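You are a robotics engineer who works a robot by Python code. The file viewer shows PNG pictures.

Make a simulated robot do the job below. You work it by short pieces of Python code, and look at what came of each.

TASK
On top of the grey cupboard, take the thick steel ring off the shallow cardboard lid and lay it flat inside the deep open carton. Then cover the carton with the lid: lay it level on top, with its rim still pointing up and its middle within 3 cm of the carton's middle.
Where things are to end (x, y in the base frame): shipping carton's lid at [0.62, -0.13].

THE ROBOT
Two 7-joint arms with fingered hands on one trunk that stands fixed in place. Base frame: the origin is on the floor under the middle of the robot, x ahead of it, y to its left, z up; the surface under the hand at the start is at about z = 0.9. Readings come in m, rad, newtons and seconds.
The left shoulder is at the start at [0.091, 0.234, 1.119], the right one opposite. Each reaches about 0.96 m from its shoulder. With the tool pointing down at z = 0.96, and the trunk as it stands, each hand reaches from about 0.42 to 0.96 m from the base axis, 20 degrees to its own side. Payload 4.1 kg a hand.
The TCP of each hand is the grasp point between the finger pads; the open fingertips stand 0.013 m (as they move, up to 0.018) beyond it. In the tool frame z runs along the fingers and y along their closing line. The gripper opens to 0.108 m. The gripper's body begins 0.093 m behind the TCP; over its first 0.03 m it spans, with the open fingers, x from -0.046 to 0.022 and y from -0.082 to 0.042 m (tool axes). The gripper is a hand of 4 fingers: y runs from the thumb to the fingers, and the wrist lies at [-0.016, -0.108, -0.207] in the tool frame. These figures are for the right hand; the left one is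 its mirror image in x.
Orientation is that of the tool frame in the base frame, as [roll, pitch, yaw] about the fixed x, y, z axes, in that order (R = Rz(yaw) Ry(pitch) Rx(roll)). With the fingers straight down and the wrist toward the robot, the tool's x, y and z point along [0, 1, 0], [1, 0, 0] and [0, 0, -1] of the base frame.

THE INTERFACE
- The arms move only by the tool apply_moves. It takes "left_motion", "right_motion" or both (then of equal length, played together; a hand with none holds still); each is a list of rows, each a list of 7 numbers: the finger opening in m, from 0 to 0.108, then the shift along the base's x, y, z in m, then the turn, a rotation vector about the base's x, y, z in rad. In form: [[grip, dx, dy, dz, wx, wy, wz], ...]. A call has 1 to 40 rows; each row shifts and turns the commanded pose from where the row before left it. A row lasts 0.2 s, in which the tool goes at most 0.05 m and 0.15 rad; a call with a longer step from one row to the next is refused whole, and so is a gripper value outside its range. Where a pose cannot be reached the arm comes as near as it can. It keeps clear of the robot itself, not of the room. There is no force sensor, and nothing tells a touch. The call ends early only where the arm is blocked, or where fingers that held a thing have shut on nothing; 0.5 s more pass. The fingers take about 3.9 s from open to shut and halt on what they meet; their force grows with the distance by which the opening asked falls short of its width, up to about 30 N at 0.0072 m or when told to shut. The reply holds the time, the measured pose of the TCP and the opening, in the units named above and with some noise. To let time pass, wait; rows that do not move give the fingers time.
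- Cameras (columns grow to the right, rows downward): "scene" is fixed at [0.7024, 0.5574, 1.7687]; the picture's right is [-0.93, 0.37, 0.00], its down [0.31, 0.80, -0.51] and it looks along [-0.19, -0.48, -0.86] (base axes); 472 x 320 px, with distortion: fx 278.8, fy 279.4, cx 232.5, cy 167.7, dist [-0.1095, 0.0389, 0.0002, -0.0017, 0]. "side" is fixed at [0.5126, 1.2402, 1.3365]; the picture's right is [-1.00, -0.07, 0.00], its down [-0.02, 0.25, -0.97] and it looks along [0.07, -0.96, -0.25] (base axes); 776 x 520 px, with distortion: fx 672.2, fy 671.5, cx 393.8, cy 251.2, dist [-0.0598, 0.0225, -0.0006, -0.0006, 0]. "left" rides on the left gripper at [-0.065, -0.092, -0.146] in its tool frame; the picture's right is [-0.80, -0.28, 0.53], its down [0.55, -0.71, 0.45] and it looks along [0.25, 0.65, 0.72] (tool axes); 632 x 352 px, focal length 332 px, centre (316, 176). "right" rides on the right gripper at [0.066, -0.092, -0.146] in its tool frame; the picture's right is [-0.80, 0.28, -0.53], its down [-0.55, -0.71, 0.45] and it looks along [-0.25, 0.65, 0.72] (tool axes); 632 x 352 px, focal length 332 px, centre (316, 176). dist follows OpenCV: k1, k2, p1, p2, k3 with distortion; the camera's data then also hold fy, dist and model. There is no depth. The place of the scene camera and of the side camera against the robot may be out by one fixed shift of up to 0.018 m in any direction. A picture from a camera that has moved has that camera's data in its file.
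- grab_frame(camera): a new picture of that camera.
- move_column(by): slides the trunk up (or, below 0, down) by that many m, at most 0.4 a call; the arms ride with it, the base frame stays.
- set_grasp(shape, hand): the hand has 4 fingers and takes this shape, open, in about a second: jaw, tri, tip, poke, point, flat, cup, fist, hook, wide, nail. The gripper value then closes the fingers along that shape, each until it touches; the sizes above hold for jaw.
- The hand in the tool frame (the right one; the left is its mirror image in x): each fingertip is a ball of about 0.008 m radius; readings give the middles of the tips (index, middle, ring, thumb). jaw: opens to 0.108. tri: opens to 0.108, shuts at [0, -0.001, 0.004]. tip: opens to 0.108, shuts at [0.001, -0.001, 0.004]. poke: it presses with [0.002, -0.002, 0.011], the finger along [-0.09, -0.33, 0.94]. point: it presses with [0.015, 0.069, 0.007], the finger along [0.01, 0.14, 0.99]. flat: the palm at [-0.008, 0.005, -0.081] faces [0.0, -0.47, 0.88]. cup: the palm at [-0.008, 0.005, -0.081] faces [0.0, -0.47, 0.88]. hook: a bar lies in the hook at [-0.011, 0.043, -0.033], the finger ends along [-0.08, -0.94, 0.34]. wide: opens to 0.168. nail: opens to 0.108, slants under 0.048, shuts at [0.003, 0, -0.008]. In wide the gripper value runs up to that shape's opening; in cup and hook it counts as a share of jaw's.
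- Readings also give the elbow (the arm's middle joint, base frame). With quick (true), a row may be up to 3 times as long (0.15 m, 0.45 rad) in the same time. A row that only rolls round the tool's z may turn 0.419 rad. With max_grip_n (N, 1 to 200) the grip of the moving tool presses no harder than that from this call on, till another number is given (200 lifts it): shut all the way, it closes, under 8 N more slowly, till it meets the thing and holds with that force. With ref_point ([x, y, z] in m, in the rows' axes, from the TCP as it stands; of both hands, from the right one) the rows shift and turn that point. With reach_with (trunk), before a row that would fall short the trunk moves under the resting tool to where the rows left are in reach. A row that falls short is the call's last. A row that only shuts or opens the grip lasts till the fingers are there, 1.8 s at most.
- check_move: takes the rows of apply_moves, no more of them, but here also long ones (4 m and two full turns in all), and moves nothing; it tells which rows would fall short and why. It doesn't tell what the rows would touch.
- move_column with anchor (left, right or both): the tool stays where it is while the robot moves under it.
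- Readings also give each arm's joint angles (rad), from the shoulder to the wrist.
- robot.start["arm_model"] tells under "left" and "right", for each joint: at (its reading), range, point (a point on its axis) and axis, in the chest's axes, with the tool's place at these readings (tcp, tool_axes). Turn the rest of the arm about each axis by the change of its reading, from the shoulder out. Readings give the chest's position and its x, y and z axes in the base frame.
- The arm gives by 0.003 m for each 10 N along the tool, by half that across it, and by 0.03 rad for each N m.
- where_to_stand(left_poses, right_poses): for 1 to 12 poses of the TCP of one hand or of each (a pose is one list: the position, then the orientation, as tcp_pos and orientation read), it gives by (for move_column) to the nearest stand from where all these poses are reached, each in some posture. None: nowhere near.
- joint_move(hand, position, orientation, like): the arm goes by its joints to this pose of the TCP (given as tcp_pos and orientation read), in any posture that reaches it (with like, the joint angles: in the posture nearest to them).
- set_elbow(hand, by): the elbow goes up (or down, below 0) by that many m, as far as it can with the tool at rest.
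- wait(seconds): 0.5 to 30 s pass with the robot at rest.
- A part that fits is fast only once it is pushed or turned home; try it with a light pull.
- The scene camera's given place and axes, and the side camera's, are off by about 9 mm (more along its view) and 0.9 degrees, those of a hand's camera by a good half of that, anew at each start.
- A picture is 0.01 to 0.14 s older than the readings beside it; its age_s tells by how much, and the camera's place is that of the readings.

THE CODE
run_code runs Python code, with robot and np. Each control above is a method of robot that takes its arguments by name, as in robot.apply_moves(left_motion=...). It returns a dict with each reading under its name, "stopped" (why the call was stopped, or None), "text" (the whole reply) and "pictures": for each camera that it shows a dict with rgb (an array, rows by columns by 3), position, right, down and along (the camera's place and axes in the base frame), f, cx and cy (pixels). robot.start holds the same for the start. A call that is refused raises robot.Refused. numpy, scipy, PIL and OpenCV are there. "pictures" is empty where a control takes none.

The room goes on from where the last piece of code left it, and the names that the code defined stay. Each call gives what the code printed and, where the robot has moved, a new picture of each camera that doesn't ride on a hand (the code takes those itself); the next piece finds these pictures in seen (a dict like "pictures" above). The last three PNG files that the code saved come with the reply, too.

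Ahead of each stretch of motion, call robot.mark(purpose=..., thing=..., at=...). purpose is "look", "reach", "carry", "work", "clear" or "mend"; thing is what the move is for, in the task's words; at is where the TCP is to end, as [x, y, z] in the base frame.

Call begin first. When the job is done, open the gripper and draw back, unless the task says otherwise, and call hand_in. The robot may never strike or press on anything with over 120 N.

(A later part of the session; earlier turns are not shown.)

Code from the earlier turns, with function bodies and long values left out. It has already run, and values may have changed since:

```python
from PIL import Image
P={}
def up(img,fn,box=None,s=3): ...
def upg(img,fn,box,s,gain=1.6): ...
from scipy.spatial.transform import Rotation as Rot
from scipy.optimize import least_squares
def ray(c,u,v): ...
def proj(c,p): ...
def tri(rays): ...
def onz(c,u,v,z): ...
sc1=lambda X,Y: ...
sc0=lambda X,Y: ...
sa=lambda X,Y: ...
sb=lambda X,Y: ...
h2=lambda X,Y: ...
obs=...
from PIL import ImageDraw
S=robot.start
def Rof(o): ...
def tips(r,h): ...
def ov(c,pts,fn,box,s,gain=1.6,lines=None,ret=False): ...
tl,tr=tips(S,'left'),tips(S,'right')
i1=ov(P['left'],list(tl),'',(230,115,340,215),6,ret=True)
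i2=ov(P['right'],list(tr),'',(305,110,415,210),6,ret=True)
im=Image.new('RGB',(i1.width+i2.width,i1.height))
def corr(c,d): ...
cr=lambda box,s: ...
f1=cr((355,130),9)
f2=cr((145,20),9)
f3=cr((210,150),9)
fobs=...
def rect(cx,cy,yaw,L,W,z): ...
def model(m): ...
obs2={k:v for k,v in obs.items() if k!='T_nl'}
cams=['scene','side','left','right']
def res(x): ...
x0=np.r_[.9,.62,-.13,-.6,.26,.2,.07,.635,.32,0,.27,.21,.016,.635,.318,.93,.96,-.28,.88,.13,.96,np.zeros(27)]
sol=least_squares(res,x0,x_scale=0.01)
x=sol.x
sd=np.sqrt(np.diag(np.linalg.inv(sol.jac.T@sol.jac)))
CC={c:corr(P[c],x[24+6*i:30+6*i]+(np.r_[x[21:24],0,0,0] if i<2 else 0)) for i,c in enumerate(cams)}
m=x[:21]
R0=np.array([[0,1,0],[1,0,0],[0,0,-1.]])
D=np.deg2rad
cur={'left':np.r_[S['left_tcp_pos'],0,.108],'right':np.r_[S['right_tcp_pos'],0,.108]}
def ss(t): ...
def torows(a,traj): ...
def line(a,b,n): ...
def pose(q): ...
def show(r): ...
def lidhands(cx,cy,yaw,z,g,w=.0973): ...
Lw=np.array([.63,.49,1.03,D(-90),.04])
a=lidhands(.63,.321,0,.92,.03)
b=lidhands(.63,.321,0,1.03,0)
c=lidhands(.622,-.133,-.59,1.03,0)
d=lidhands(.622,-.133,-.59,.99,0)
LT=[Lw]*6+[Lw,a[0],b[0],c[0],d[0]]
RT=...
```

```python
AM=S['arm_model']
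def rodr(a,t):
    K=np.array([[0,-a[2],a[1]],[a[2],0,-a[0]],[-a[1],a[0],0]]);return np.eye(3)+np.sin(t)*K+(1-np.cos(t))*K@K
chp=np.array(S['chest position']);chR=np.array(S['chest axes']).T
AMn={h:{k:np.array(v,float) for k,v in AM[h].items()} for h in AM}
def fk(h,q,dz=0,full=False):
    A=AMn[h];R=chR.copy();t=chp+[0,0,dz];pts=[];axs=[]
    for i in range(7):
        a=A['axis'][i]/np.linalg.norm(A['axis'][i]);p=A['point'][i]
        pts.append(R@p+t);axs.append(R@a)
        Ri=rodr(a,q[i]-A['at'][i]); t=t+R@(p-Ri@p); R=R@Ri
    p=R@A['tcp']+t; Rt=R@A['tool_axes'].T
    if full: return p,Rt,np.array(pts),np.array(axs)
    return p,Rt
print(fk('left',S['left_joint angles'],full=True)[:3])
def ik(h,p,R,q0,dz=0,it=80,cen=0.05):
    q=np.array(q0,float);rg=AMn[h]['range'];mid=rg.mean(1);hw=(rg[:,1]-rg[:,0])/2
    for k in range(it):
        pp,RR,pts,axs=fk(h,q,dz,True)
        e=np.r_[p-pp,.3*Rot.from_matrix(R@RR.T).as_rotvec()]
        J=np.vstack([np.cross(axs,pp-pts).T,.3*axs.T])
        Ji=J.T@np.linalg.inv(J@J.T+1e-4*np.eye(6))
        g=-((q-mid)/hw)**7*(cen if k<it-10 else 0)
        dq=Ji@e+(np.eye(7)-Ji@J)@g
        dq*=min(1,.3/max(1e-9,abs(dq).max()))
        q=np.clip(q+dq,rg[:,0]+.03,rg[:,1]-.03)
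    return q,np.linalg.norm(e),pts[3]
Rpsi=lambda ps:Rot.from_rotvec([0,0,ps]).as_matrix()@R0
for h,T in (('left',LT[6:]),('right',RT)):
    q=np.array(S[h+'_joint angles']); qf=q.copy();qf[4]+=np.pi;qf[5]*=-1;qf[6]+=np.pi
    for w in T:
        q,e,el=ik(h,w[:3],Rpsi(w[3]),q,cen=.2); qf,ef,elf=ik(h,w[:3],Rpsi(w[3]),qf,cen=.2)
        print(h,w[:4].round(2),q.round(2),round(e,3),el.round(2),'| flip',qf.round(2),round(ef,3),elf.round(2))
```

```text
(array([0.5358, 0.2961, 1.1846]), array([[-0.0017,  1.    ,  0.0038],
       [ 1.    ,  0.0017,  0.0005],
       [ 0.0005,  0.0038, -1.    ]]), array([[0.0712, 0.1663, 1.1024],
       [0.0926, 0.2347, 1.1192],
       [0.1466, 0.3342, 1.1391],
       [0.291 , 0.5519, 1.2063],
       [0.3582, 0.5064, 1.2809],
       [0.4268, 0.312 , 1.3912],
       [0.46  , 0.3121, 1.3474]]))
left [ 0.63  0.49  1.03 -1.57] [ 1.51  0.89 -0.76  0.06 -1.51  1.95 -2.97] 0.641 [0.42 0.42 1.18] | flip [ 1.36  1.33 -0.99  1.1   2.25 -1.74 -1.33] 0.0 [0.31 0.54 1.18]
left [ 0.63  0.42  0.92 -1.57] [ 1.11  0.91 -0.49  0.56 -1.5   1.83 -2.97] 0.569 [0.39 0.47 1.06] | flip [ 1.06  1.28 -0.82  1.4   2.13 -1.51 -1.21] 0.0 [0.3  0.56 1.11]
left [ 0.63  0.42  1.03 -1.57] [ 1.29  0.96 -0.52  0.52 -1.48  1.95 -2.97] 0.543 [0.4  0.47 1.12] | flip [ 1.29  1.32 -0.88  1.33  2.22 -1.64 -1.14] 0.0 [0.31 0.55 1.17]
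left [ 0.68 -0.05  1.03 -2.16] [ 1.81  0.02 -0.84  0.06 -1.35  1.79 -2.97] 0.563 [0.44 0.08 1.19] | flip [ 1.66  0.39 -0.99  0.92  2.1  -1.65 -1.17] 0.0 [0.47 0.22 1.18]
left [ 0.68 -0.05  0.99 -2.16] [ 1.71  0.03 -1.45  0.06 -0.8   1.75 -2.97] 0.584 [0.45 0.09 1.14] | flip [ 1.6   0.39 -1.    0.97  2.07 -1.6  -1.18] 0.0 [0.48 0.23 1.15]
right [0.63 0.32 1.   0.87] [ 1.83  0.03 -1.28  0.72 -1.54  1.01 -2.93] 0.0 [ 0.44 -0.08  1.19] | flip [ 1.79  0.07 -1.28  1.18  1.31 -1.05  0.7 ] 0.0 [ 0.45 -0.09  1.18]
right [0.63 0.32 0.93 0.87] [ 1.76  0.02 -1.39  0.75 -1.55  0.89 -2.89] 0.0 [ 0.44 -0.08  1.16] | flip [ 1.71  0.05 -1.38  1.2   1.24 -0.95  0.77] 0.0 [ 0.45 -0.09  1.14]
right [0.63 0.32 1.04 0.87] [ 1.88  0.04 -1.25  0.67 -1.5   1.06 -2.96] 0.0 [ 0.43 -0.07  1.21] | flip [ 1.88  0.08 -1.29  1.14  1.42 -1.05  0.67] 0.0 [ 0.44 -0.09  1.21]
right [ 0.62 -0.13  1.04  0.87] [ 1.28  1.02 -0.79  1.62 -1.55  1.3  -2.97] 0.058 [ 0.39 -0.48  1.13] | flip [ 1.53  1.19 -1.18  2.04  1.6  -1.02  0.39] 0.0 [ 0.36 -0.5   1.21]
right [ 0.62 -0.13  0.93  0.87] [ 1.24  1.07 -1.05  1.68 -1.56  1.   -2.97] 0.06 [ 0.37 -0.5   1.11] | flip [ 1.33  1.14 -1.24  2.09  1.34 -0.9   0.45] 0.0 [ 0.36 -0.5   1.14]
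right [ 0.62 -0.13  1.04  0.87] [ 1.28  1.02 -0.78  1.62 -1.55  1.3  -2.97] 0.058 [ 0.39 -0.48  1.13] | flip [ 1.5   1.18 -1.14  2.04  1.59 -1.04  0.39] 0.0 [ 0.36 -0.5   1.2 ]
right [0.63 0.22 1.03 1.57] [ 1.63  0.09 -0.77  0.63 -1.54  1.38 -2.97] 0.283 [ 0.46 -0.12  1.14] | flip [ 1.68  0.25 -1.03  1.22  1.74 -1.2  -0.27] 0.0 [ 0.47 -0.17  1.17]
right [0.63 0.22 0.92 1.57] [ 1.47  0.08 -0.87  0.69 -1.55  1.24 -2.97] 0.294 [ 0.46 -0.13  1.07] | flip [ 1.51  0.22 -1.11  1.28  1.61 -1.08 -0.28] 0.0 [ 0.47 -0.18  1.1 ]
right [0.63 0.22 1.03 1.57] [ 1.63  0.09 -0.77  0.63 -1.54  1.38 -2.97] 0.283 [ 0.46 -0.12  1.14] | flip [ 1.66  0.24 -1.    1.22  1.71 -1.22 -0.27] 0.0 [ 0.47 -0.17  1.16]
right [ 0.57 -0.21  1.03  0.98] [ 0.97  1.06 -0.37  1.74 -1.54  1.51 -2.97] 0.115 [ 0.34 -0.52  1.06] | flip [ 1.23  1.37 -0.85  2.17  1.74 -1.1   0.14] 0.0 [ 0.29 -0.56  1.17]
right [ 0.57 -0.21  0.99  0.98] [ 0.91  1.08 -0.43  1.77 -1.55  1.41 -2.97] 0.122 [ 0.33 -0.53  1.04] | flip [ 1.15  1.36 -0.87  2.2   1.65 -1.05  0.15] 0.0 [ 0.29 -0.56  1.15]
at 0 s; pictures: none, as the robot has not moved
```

```python
def lidhands(cx,cy,yaw,z,g,l=.129,o=.05):
    e1=np.array([np.cos(yaw),np.sin(yaw)]);e2=np.array([-np.sin(yaw),np.cos(yaw)]);c=np.array([cx,cy])
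    return np.r_[c+l*e1+o*e2,z,yaw,g],np.r_[c-l*e1-o*e2,z,yaw,g]
Lw=np.array([.75,.50,1.04,0,.04])
a=lidhands(.63,.321,0,.92,.03);b=lidhands(.63,.321,0,1.03,0);c=lidhands(.622,-.133,-.59,1.03,0);d=lidhands(.622,-.133,-.59,.99,0);e=lidhands(.622,-.133,-.59,1.1,0)
LT=[Lw]*6+[b[0],a[0],b[0],c[0],d[0],e[0]]
RT=[np.array(q) for q in [[.63,.32,1.0,D(20),.1],[.63,.32,.929,D(20),.1],[.63,.32,1.04,D(20),.1],[.622,-.133,1.04,D(0),.1],[.622,-.133,.93,D(0),.1],[.622,-.133,1.04,D(0),.1]]]+[b[1],a[1],b[1],c[1],d[1],e[1]]
print(robot.check_move(left_motion=torows(cur['left'],LT),right_motion=torows(cur['right'],RT))['text'])
for h,T in (('left',LT[5:]),('right',RT)):
    q=np.array(S[h+'_joint angles'])
    for w in T:
        q,e_,el=ik(h,w[:3],Rpsi(w[3]),q,cen=.2)
        print(h,w[:4].round(2),q.round(2),round(e_,3),el.round(2),fk(h,q,0,True)[2][5].round(2))
```

```text
left hand would fall short: row 1, 2, 3, 4, 5, 6, 7, 12 (row 1: joint 7 at its end (1 is at the shoulder); short by 0.054 m and 0.0 rad; another posture of the arm reaches the last pose; with reach_with the robot looks for a place from which the rows are in reach)
right hand would fall short: row 3 (row 3: the arm would meet the robot's body; short by 0.024 m and 0.0 rad; another posture of the arm reaches the last pose; with reach_with the robot looks for a place from which the rows are in reach)
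left fingertips at the last pose, as now bent (base frame): [[0.801, -0.205, 1.098], [0.812, -0.189, 1.098], [0.822, -0.174, 1.102], [0.708, -0.123, 1.1]]
right fingertips at the last pose, as now bent (base frame): [[0.541, -0.129, 1.096], [0.531, -0.145, 1.096], [0.521, -0.16, 1.1], [0.43, -0.074, 1.098]]
left [0.75 0.5  1.04 0.  ] [ 1.33  1.3  -1.02  0.97 -1.55  1.15 -2.97] 0.062 [0.32 0.54 1.17] [0.64 0.52 1.25]
left [0.76 0.37 1.03 0.  ] [ 1.52  1.23 -1.3   1.19 -1.59  1.08 -2.82] 0.0 [0.35 0.51 1.2 ] [0.65 0.39 1.24]
left [0.76 0.37 0.92 0.  ] [ 1.43  1.22 -1.44  1.24 -1.61  0.85 -2.73] 0.0 [0.35 0.52 1.17] [0.65 0.39 1.13]
left [0.76 0.37 1.03 0.  ] [ 1.55  1.24 -1.35  1.19 -1.56  1.05 -2.82] 0.0 [0.34 0.51 1.21] [0.65 0.39 1.24]
left [ 0.76 -0.16  1.03 -0.59] [ 1.79  0.26 -1.3   0.66 -1.54  1.06 -2.94] 0.0 [0.46 0.16 1.2 ] [ 0.68 -0.09  1.24]
left [ 0.76 -0.16  0.99 -0.59] [ 1.74  0.26 -1.35  0.7  -1.55  1.   -2.9 ] 0.0 [0.47 0.17 1.18] [ 0.68 -0.09  1.2 ]
left [ 0.76 -0.16  1.1  -0.59] [ 1.87  0.23 -1.23  0.52 -1.51  1.16 -2.97] 0.017 [0.45 0.14 1.23] [ 0.68 -0.09  1.31]
right [0.63 0.32 1.   0.35] [ 1.97 -0.03 -1.44  0.7  -1.66  1.14 -2.27] 0.0 [ 0.41 -0.04  1.22] [0.53 0.27 1.21]
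right [0.63 0.32 0.93 0.35] [ 1.9  -0.06 -1.55  0.74 -1.67  1.03 -2.19] 0.0 [ 0.42 -0.04  1.19] [0.53 0.27 1.14]
right [0.63 0.32 1.04 0.35] [ 2.04 -0.02 -1.47  0.66 -1.55  1.15 -2.33] 0.0 [ 0.4  -0.04  1.24] [0.53 0.27 1.25]
right [ 0.62 -0.13  1.04  0.  ] [ 1.9   1.1  -1.56  1.79 -1.72  1.19 -1.98] 0.0 [ 0.37 -0.44  1.29] [ 0.51 -0.15  1.25]
right [ 0.62 -0.13  0.93  0.  ] [ 1.73  1.04 -1.6   1.86 -1.95  1.12 -1.81] 0.0 [ 0.39 -0.44  1.24] [ 0.51 -0.15  1.14]
right [ 0.62 -0.13  1.04  0.  ] [ 1.88  1.1  -1.54  1.79 -1.73  1.21 -1.98] 0.0 [ 0.37 -0.44  1.29] [ 0.51 -0.15  1.25]
right [0.5  0.27 1.03 0.  ] [ 2.22  0.12 -1.56  1.24 -1.56  1.35 -1.54] 0.0 [ 0.38 -0.07  1.32] [0.39 0.25 1.24]
right [0.5  0.27 0.92 0.  ] [ 2.09  0.02 -1.64  1.28 -1.7   1.27 -1.39] 0.0 [ 0.4  -0.05  1.26] [0.39 0.25 1.13]
right [0.5  0.27 1.03 0.  ] [ 2.23  0.12 -1.56  1.24 -1.55  1.34 -1.54] 0.0 [ 0.38 -0.07  1.32] [0.39 0.25 1.24]
right [ 0.49 -0.1   1.03 -0.59] [ 2.21  0.91 -1.77  2.08 -1.56  1.49 -1.03] 0.0 [ 0.36 -0.36  1.38] [ 0.39 -0.06  1.24]
right [ 0.49 -0.1   0.99 -0.59] [ 2.14  0.86 -1.79  2.11 -1.64  1.47 -0.94] 0.0 [ 0.38 -0.35  1.36] [ 0.39 -0.06  1.2 ]
right [ 0.49 -0.1   1.1  -0.59] [ 2.32  0.97 -1.74  1.99 -1.45  1.55 -1.19] 0.0 [ 0.33 -0.37  1.4 ] [ 0.39 -0.06  1.31]
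at 0 s; pictures: scene, side
```

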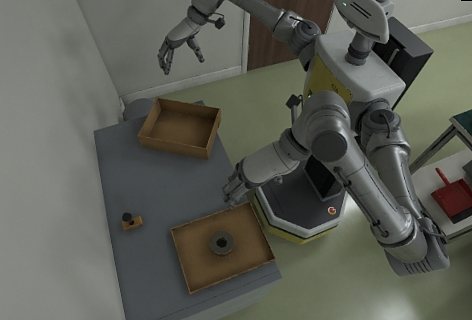

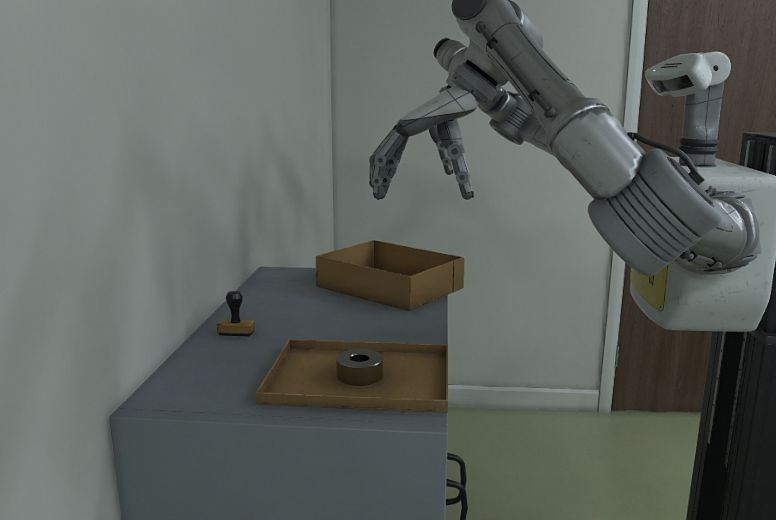

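```python
Lw=np.array([.73,.48,1.04,D(22),.04])
o_=.045
a=lidhands(.63,.321,0,.92,.03,o=o_);b=lidhands(.63,.321,0,.98,0,o=o_);b2=lidhands(.63,.25,-.08,1.015,0,o=o_);c=lidhands(.622,-.133,-.59,1.015,0,o=o_);d=lidhands(.622,-.133,-.59,.985,0,o=o_);e=lidhands(.622,-.133,-.59,1.03,0,o=o_)
LT=[Lw]*6+[b[0],a[0],b[0],b2[0],c[0],d[0],e[0]]
RT=[np.array(q) for q in [[.63,.32,1.0,D(36),.1],[.63,.32,.929,D(36),.1],[.63,.30,1.03,D(36),.1],[.622,-.133,1.03,D(10),.1],[.622,-.133,.93,D(10),.1],[.622,-.133,1.03,D(10),.1]]]+[b[1],a[1],b[1],b2[1],c[1],d[1],e[1]]
print(robot.check_move(left_motion=torows(cur['left'],LT),right_motion=torows(cur['right'],RT))['text'])
```

```text
every row is in reach
left fingertips at the last pose, as now bent (base frame): [[0.798, -0.209, 1.028], [0.809, -0.193, 1.028], [0.82, -0.179, 1.032], [0.706, -0.128, 1.03]]
right fingertips at the last pose, as now bent (base frame): [[0.543, -0.125, 1.026], [0.534, -0.141, 1.026], [0.524, -0.156, 1.03], [0.433, -0.07, 1.028]]
at 0 s; pictures: scene, side
```

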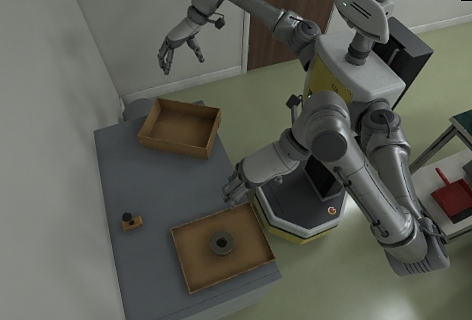

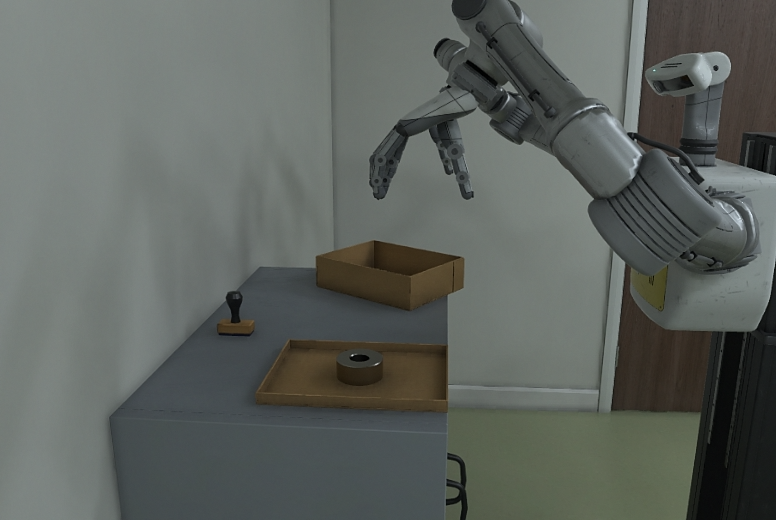

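```python
def bez(pts,n,ease=ss):
    pts=[np.array(p,float) for p in pts]
    def B(t):
        q=pts
        while len(q)>1: q=[(1-t)*u+t*v for u,v in zip(q,q[1:])]
        return q[0]
    T=np.linspace(0,1,300);Q=np.array([B(t) for t in T]);s=np.r_[0,np.cumsum(np.linalg.norm(np.diff(Q[:,:3],axis=0),axis=1))];s/=s[-1]
    return [B(np.interp(ease((i+1)/n),s,T)) for i in range(n)]
def go(left=None,right=None,check=True,**kw):
    A={}
    if left is not None: A['left_motion']=torows(cur['left'],left)
    if right is not None: A['right_motion']=torows(cur['right'],right)
    if check:
        t=robot.check_move(**A)['text']
        if not t.startswith('every row'): print(t); raise RuntimeError('reach')
    r=robot.apply_moves(**A,**kw)
    if left is not None: cur['left']=np.array(left[-1])
    if right is not None: cur['right']=np.array(right[-1])
    show(r); return r
Lw=np.array([.73,.50,1.05,D(27),.036])
n=19
Lt=bez([cur['left'],[.66,.47,1.15,D(20),.06],Lw],15);Lt+=[Lt[-1]]*(n-15)
Rt=bez([cur['right'],[.63,.28,1.10,D(36),.104],[.63,.3206,.985,D(36),.104]],n)
robot.mark(purpose='reach',thing='thick steel ring',at=[.63,.3206,.929])
r=go(Lt,Rt)
P1={c:robot.grab_frame(camera=c)['pictures'][c] for c in cams}; r1=r
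def circ(c,rad,n=24): return [np.array(c)+[rad*np.cos(t),rad*np.sin(t),0] for t in np.linspace(0,2*np.pi,n+1)]
Lr=rect(*m[7:12],m[0]+m[12]);Lr.append(Lr[0])
# hand camera corrections, carried in the tool frame
dT={h:np.r_[R0.T@x[24+6*i:27+6*i],R0.T@x[27+6*i:30+6*i]] for i,h in ((2,'left'),(3,'right'))}
def fix(c,pic,r):
    if c in dT:
        R=Rof(r[c+'_orientation']); return corr(pic,np.r_[R@dT[c][:3],R@dT[c][3:]])
    d=dict(CC[c]);d['rgb']=pic['rgb'];return d
for c,fn in (('left','a.png'),('right','b.png')):
    ov(fix(c,P1[c],r),list(tips(r,'right'))+list(tips(r,'left')),fn,None,2,1.3,[Lr,circ(m[13:16],.0345)])
ov(fix('side',P1['side'],r),list(tips(r,'right'))+list(tips(r,'left')),'c.png',(200,240,480,430),4.5,1.5,[Lr,circ(m[13:16],.0345)])
```

```text
stopped None t 5.1
left [0.7273, 0.4977, 1.0521] [3.14, -0.002, 2.039] 0.0359 cmd [0.73   0.5    1.05   0.4712 0.036 ] elbow [0.3157, 0.5428, 1.1539] [1.216, 1.276, -0.688, 1.204, -2.051, 1.452, -2.557]
   tips [[-0.0078, 0.0248, 0.0039], [0.0101, 0.0255, 0.0037], [0.0271, 0.0259, -0.0002], [0.0019, -0.0257, 0.0035]]
right [0.6275, 0.3209, 0.9877] [-3.141, 0.004, 2.195] 0.1018 cmd [0.63   0.3206 0.985  0.6283 0.104 ] elbow [0.4384, -0.0715, 1.1636] [1.763, -0.007, -1.075, 0.801, -1.955, 1.18, -2.571]
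   tips [[0.0089, 0.06, 0.0042], [-0.0102, 0.0584, 0.0036], [-0.0278, 0.0601, -0.0004], [-0.0066, -0.0599, 0.0016]]
chest [0.0056, 0.0032, 1.1029]
at 5 s; pictures: scene, side, a.png, b.png, c.png
```

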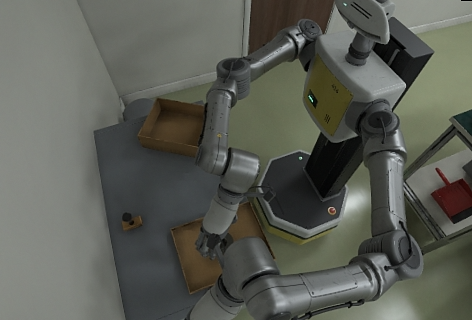

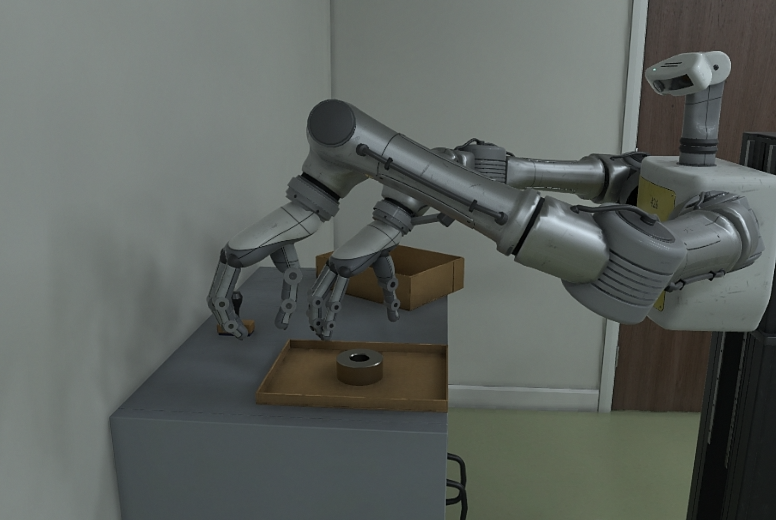

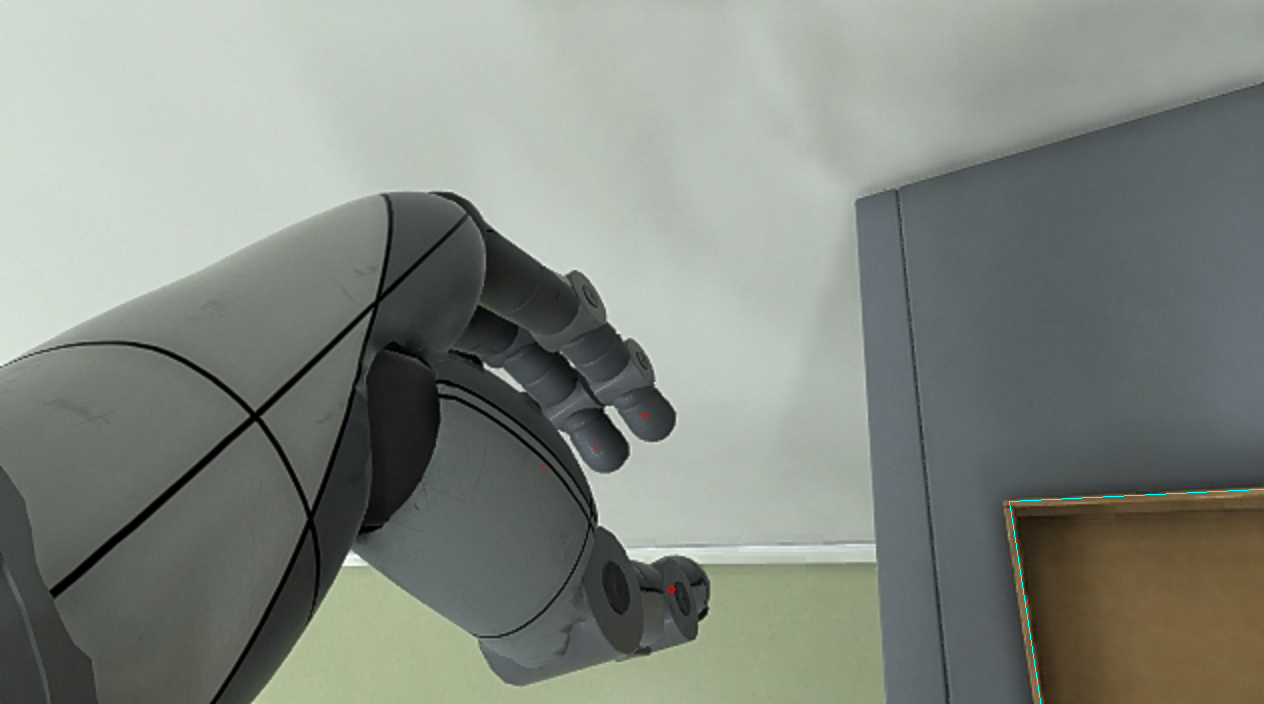

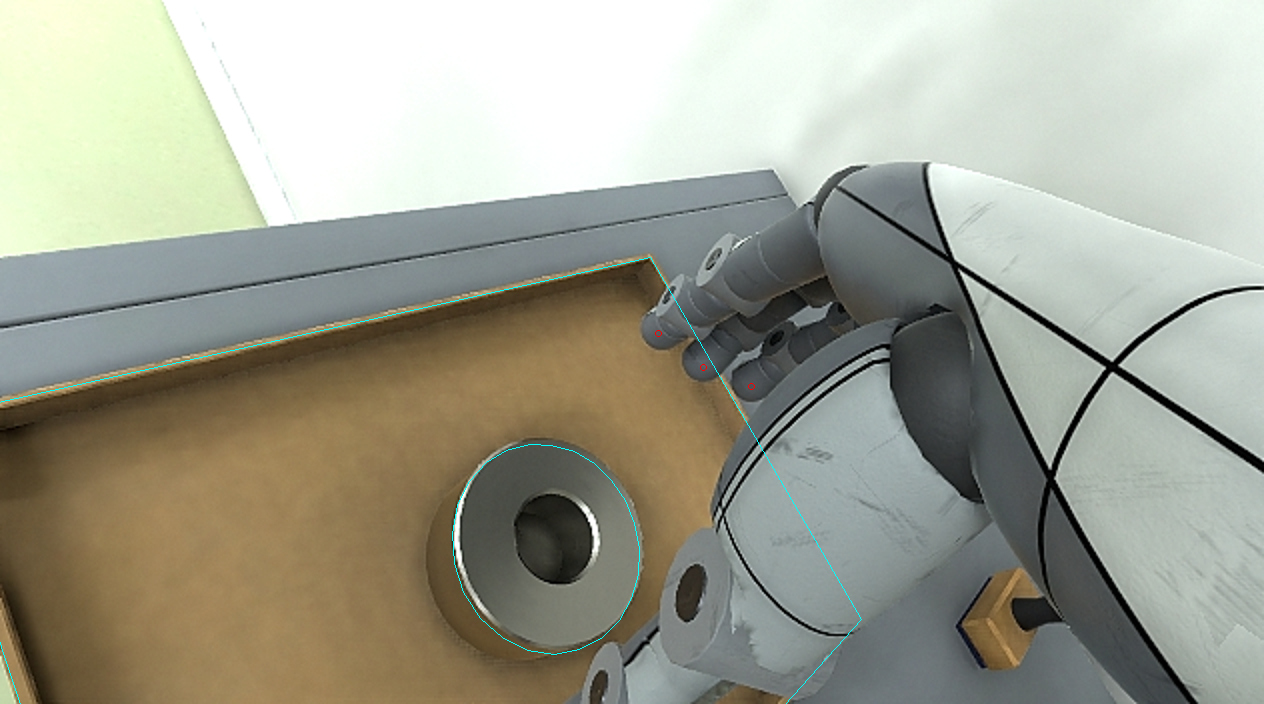

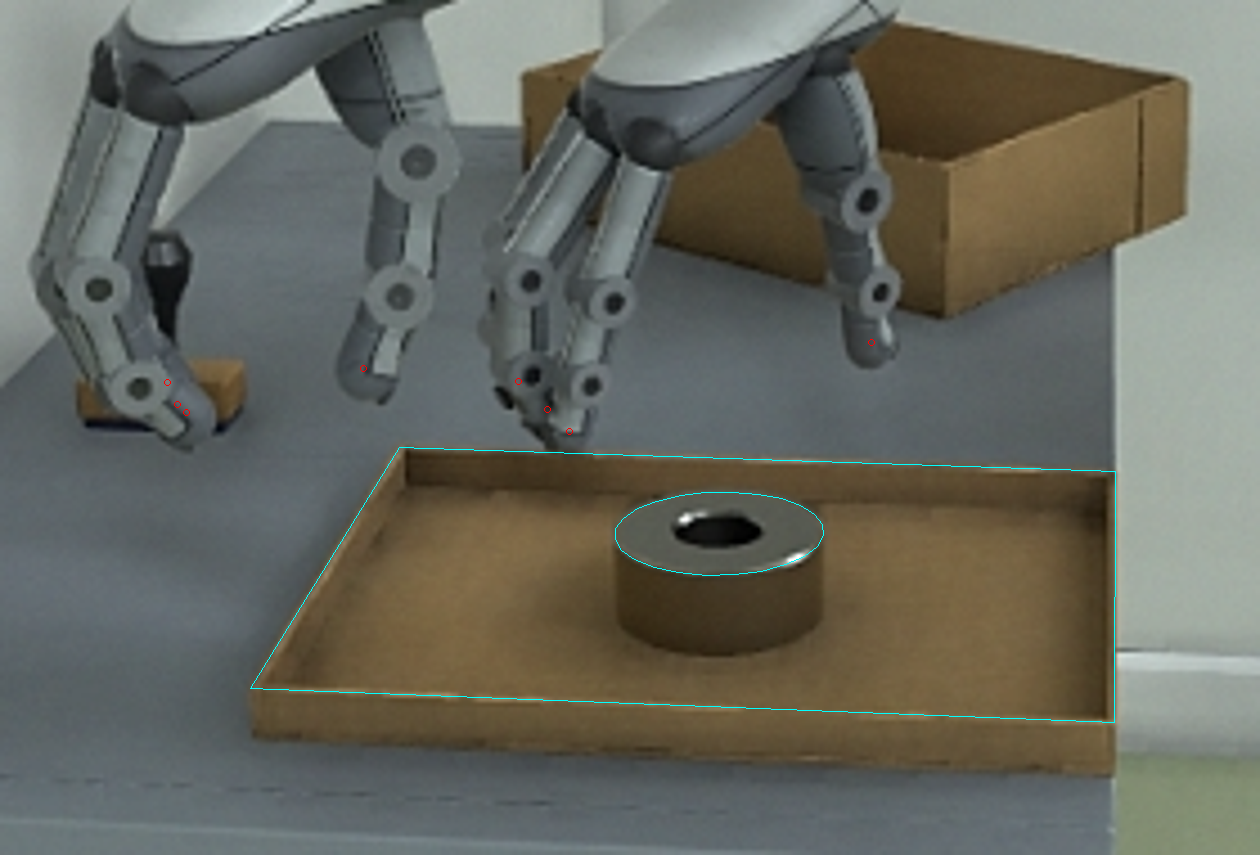

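```python
def sync(r):
    for h in cur:
        cur[h][:3]=r[h+'_tcp_pos']; cur[h][3]=r[h+'_orientation'][2]-np.pi/2
sync(r)
ps=cur['right'][3]
tx=Rpsi(ps)[:,0]
G=np.r_[np.array([.630,.3213,.9235])+.003*tx,ps,.094]
T=line(cur['right'],G,6)
G2=G.copy();G2[4]=.054
r=go(right=T+[G2,G2])
P2={c:robot.grab_frame(camera=c)['pictures'][c] for c in cams}; r2=r
ov(fix('right',P2['right'],r),list(tips(r,'right')),'b.png',None,2,1.1,[Lr,circ(m[13:16],.0345)])
ov(fix('side',P2['side'],r),list(tips(r,'right')),'c.png',(240,280,470,430),5.5,1.5,[Lr,circ(m[13:16],.0345)])
```

```text
stopped None t 8.4
left [0.7272, 0.4977, 1.0525] [-3.141, -0.001, 2.039] 0.0359 cmd [0.7273 0.4977 1.0521 0.4682 0.036 ] elbow [0.317, 0.543, 1.1508] [1.223, 1.276, -0.686, 1.201, -2.049, 1.457, -2.559]
   tips [[-0.0078, 0.0248, 0.0039], [0.0101, 0.0255, 0.0037], [0.0271, 0.0259, -0.0002], [0.0019, -0.0257, 0.0035]]
right [0.6286, 0.3242, 0.9217] [-3.14, 0.004, 2.193] 0.0565 cmd [0.6282 0.3237 0.9235 0.6242 0.054 ] elbow [0.4385, -0.0702, 1.1491] [1.745, -0.019, -1.271, 0.799, -1.862, 1.04, -2.513]
   tips [[0.0089, 0.0372, 0.0041], [-0.0097, 0.0395, 0.0048], [-0.0283, 0.0338, -0.0005], [-0.004, -0.04, 0.0035]]
chest [0.0049, 0.0034, 1.1006]
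at 8 s; pictures: scene, side, b.png, c.png
```

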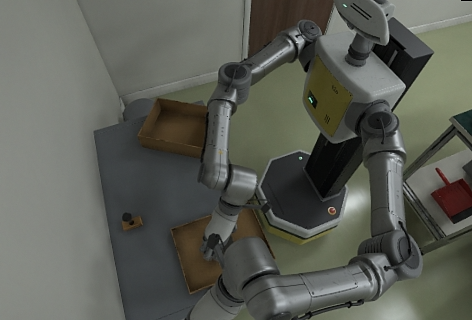

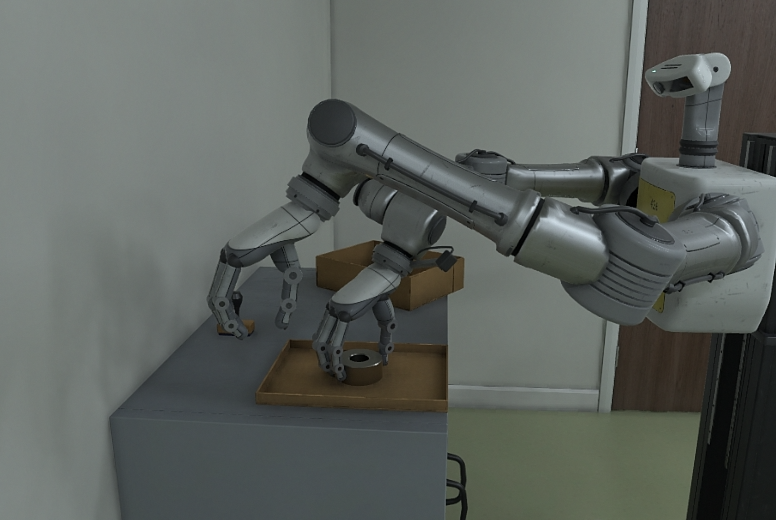

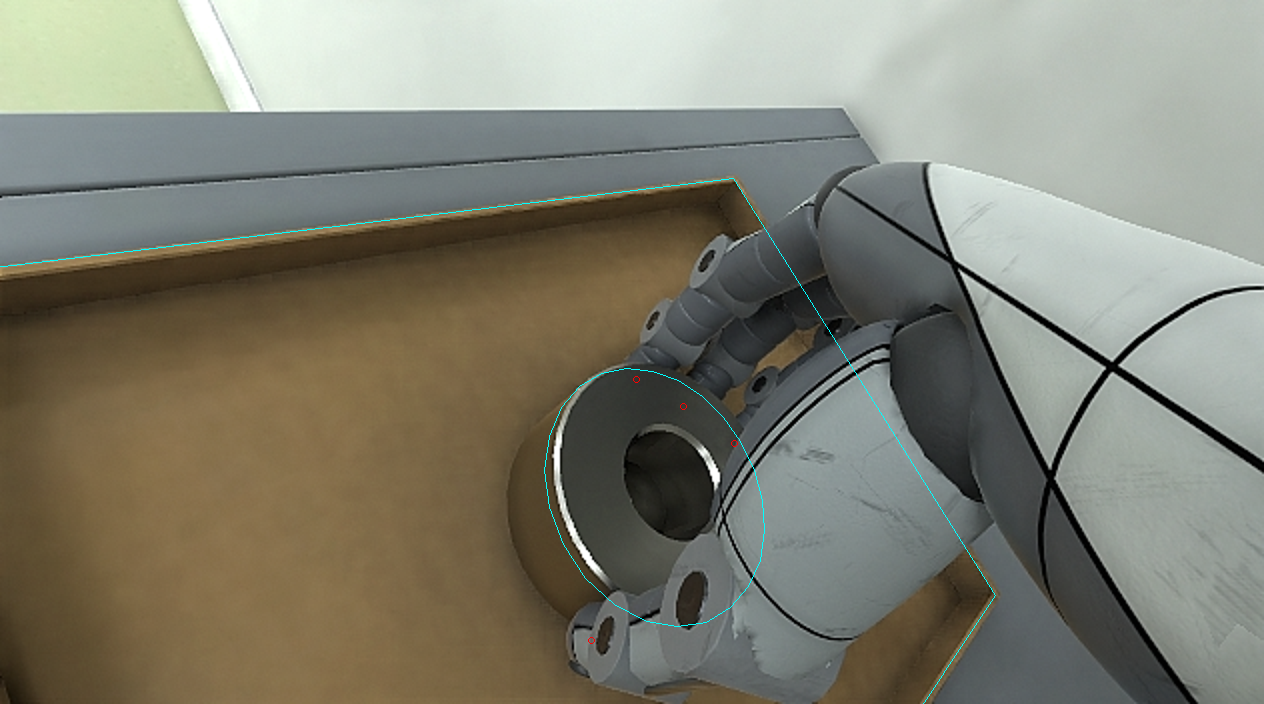

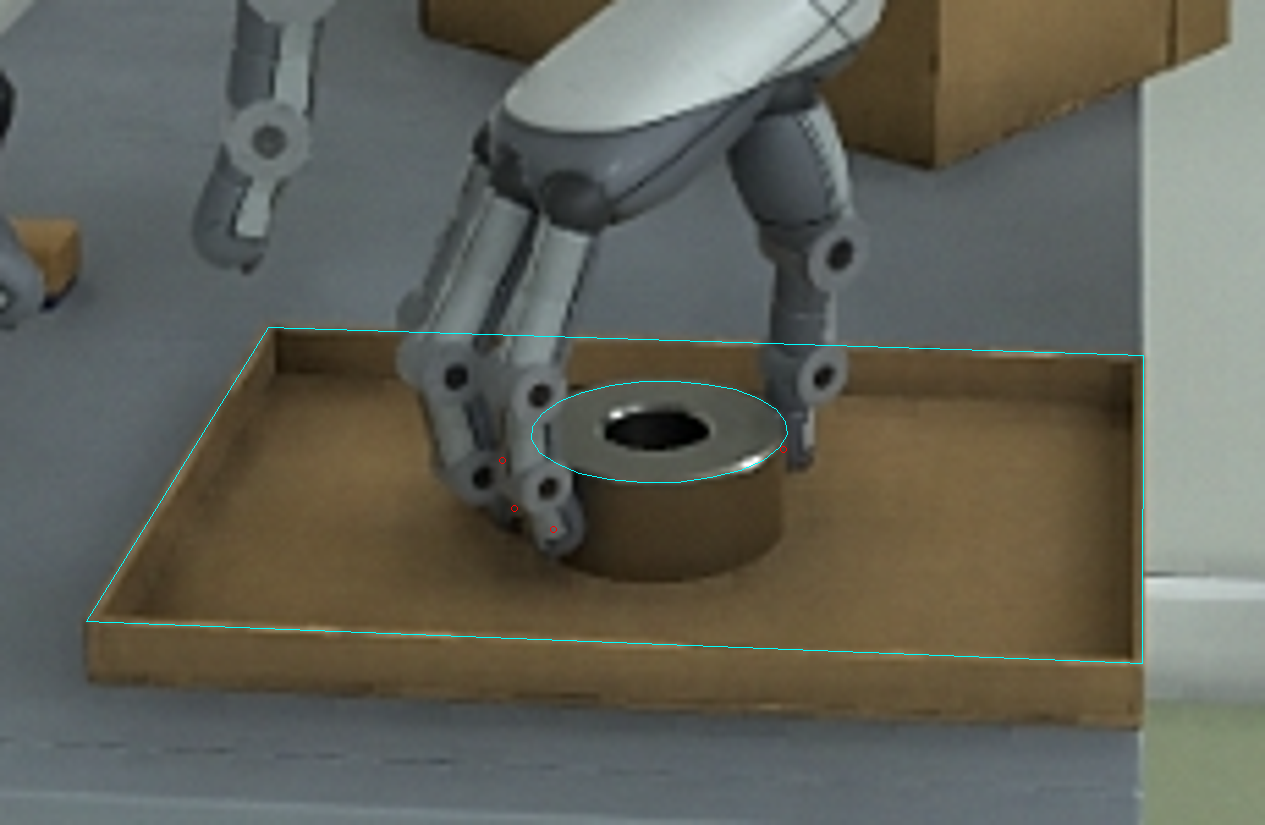

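```python
robot.mark(purpose='carry',thing='thick steel ring',at=[.622,-.131,.922])
a=cur['right'].copy();a[4]=.042
T=[a]+bez([a,a+[0,0,.04,0,0],a+[0,-.025,.06,D(-1),0]],7)
r=go(right=T)
P3={c:robot.grab_frame(camera=c)['pictures'][c] for c in ['right','side']}; r3=r
ov(fix('right',P3['right'],r),list(tips(r,'right')),'b.png',None,2,1.1,[Lr])
ov(fix('side',P3['side'],r),list(tips(r,'right')),'c.png',(240,260,470,430),5.5,1.5,[Lr])
```

```text
stopped None t 10.5
left [0.7275, 0.4979, 1.0522] [-3.141, -0.001, 2.039] 0.0359 cmd [0.7273 0.4977 1.0521 0.4682 0.036 ] elbow [0.3136, 0.5462, 1.1497] [1.223, 1.278, -0.686, 1.203, -2.049, 1.457, -2.559]
   tips [[-0.0078, 0.0248, 0.0039], [0.0101, 0.0255, 0.0037], [0.0271, 0.0259, -0.0002], [0.0019, -0.0257, 0.0035]]
right [0.6276, 0.2989, 0.981] [-3.139, 0.002, 2.187] 0.0548 cmd [0.6282 0.2987 0.9835 0.6068 0.042 ] elbow [0.4438, -0.0964, 1.182] [1.805, 0.086, -1.237, 0.902, -1.813, 1.117, -2.501]
   tips [[0.0095, 0.0386, 0.0044], [-0.0093, 0.0402, 0.0032], [-0.0283, 0.0338, -0.0005], [-0.0037, -0.0394, 0.0033]]
chest [0.0057, 0.0048, 1.0997]
at 10 s; pictures: scene, side, b.png, c.png
```

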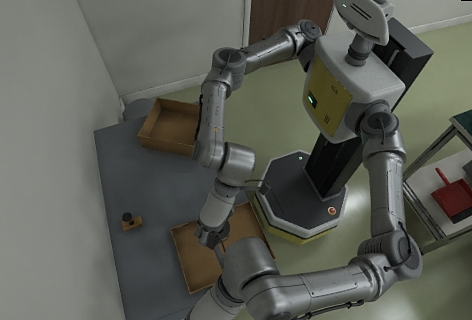

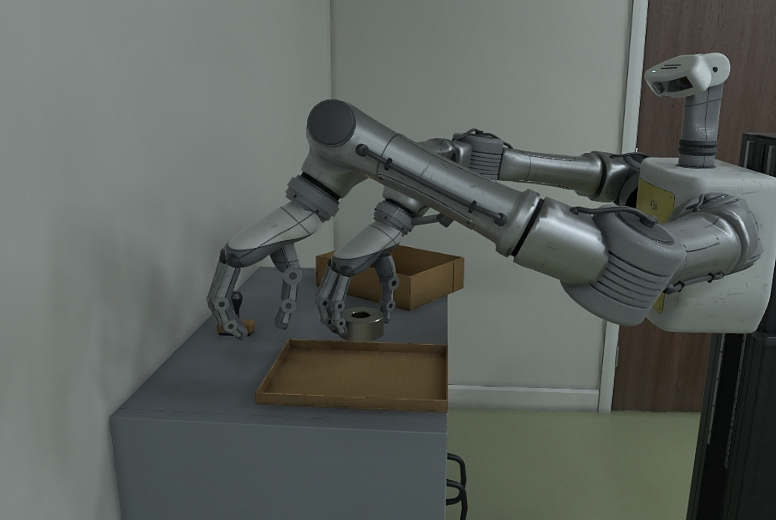

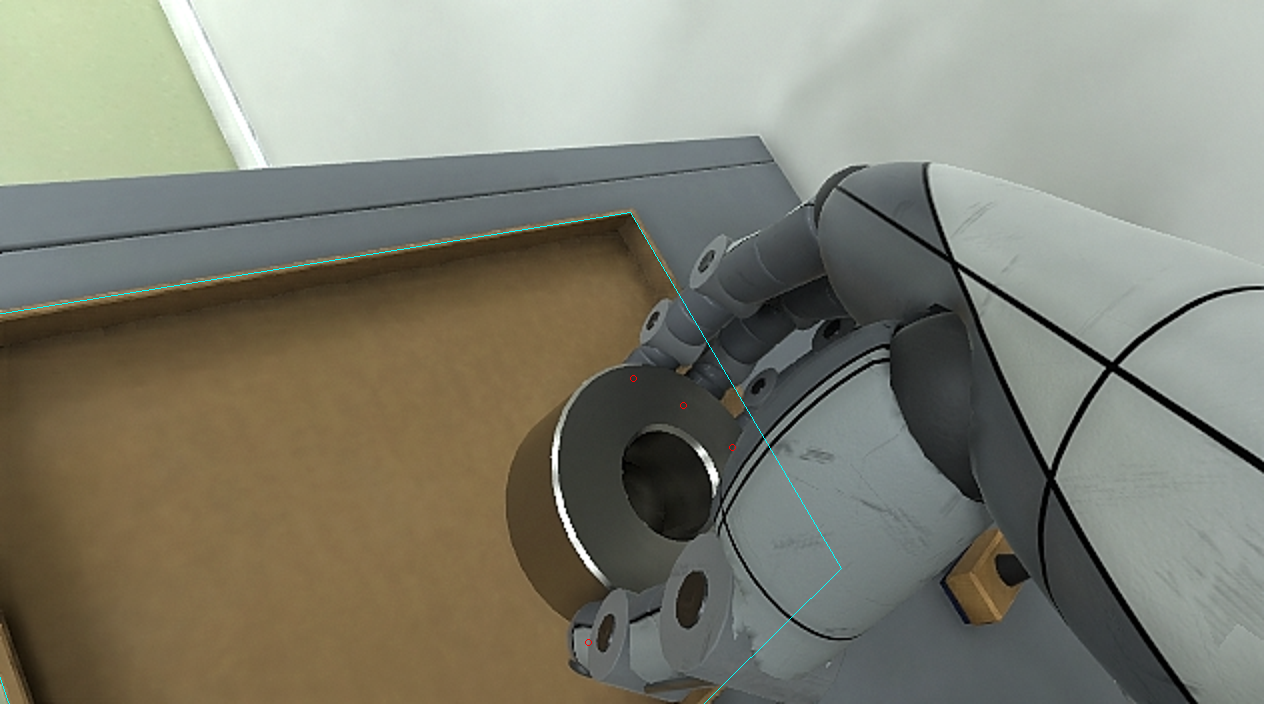

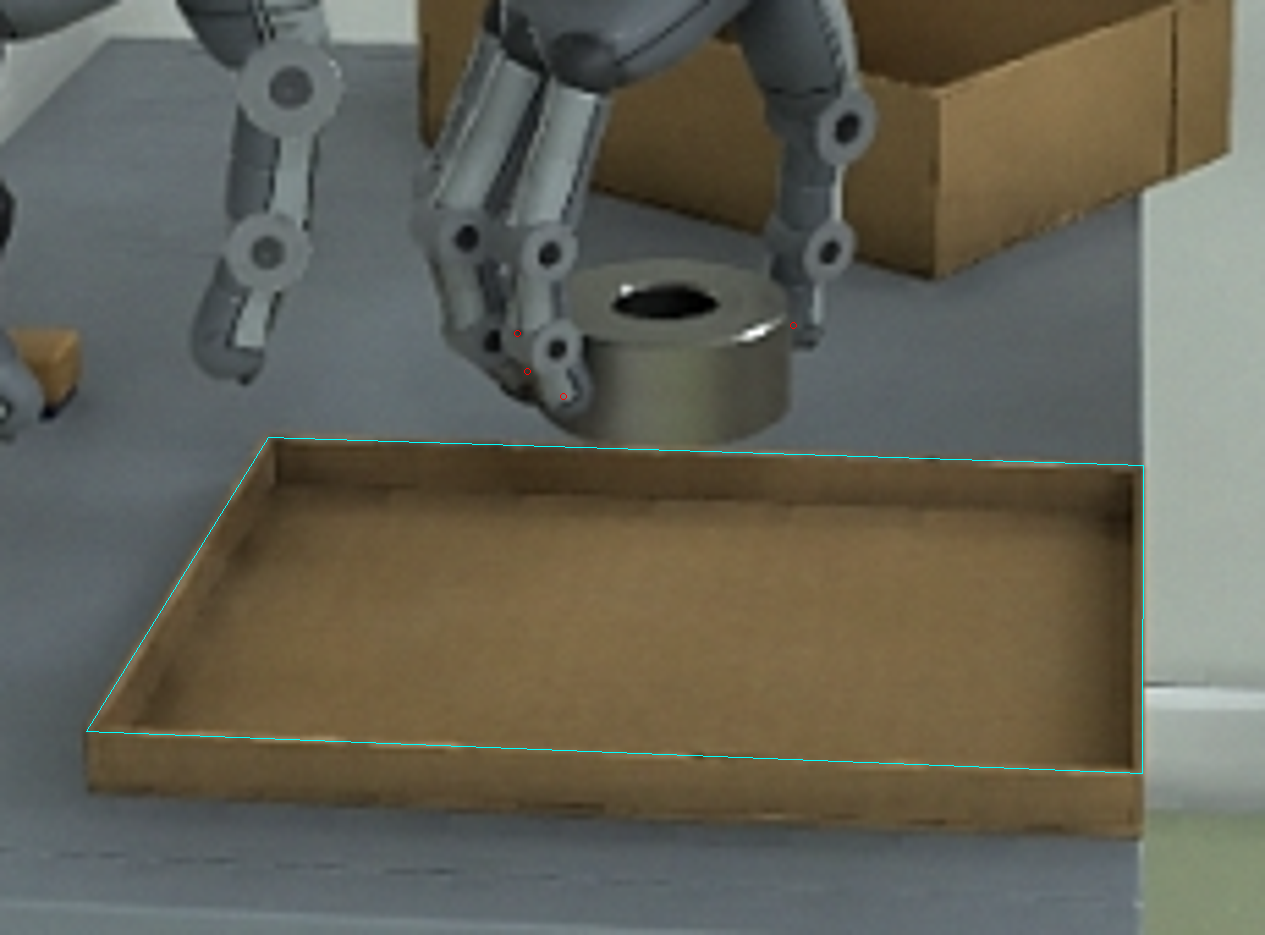

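```python
a=cur['right'].copy();g=.042
T=bez([a,[.626,.18,1.06,D(28),g],[.623,-.06,1.06,D(5),g],[.622,-.128,1.07,0,g],[.622,-.128,1.02,0,g],[.622,-.128,.932,0,g]],21)
T+=[np.array([.622,-.128,z,0,g]) for z in (.928,.925)]
print(np.array(T)[:,:4])
assert all(q[2]>1.015 for q in T if -.09<q[1]<.08)
r=go(right=T)
Cr=rect(*m[1:6],m[0]+m[6]);Cr.append(Cr[0])
Cf=rect(*m[1:4],m[4]-.006,m[5]-.006,m[0]+.003);Cf.append(Cf[0])
P4={c:robot.grab_frame(camera=c)['pictures'][c] for c in ['right','side']}; r4=r
ov(fix('right',P4['right'],r),list(tips(r,'right')),'b.png',None,2,1.1,[Cr,Cf])
ov(fix('side',P4['side'],r),list(tips(r,'right')),'c.png',(290,190,490,330),6,1.5,[Cr])
```

```text
[[ 0.6282  0.2958  0.9853  0.6038]
 [ 0.628   0.2873  0.9904  0.5948]
 [ 0.6278  0.2734  0.9976  0.5792]
 [ 0.6275  0.2544  1.0059  0.5563]
 [ 0.6271  0.2308  1.0146  0.526 ]
 [ 0.6267  0.2032  1.023   0.489 ]
 [ 0.6262  0.1722  1.0308  0.4458]
 [ 0.6257  0.1386  1.0377  0.3976]
 [ 0.6252  0.103   1.0435  0.3456]
 [ 0.6247  0.0663  1.048   0.291 ]
 [ 0.6242  0.0291  1.0511  0.235 ]
 [ 0.6236 -0.0079  1.0522  0.1791]
 [ 0.6232 -0.0439  1.0506  0.1247]
 [ 0.6227 -0.0776  1.0445  0.0739]
 [ 0.6223 -0.1059  1.0302  0.0318]
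 [ 0.6221 -0.1216  1.0063  0.009 ]
 [ 0.622  -0.1265  0.9817  0.002 ]
 [ 0.622  -0.1278  0.961   0.0003]
 [ 0.622  -0.128   0.9453  0.    ]
 [ 0.622  -0.128   0.9354  0.    ]
 [ 0.622  -0.128   0.932   0.    ]
 [ 0.622  -0.128   0.928   0.    ]
 [ 0.622  -0.128   0.925   0.    ]]
stopped stopped in row 10 (right hand): the held thing left the tool; the commanded pose is now the measured one t 12.7
left [0.7275, 0.4966, 1.0516] [3.14, -0.002, 2.039] 0.0359 cmd [0.7273 0.4977 1.0521 0.4682 0.036 ] elbow [0.3157, 0.5434, 1.1516] [1.218, 1.278, -0.686, 1.199, -2.047, 1.452, -2.56]
   tips [[-0.0078, 0.0248, 0.0039], [0.0101, 0.0255, 0.0037], [0.0271, 0.0259, -0.0002], [0.0019, -0.0257, 0.0035]]
right [0.6272, 0.0939, 1.0417] [3.14, -0.006, 1.914] 0.0364 cmd [ 0.622 -0.128  0.925  0.     0.042] elbow [0.4543, -0.2815, 1.2377] [1.782, 0.595, -1.232, 1.485, -1.829, 1.307, -2.157]
   tips [[0.0092, 0.0275, 0.0036], [-0.01, 0.0283, 0.0044], [-0.0274, 0.0291, 0.0003], [-0.0025, -0.0262, 0.0029]]
chest [0.0046, 0.0001, 1.1024]
at 13 s; pictures: scene, side, b.png, c.png
```

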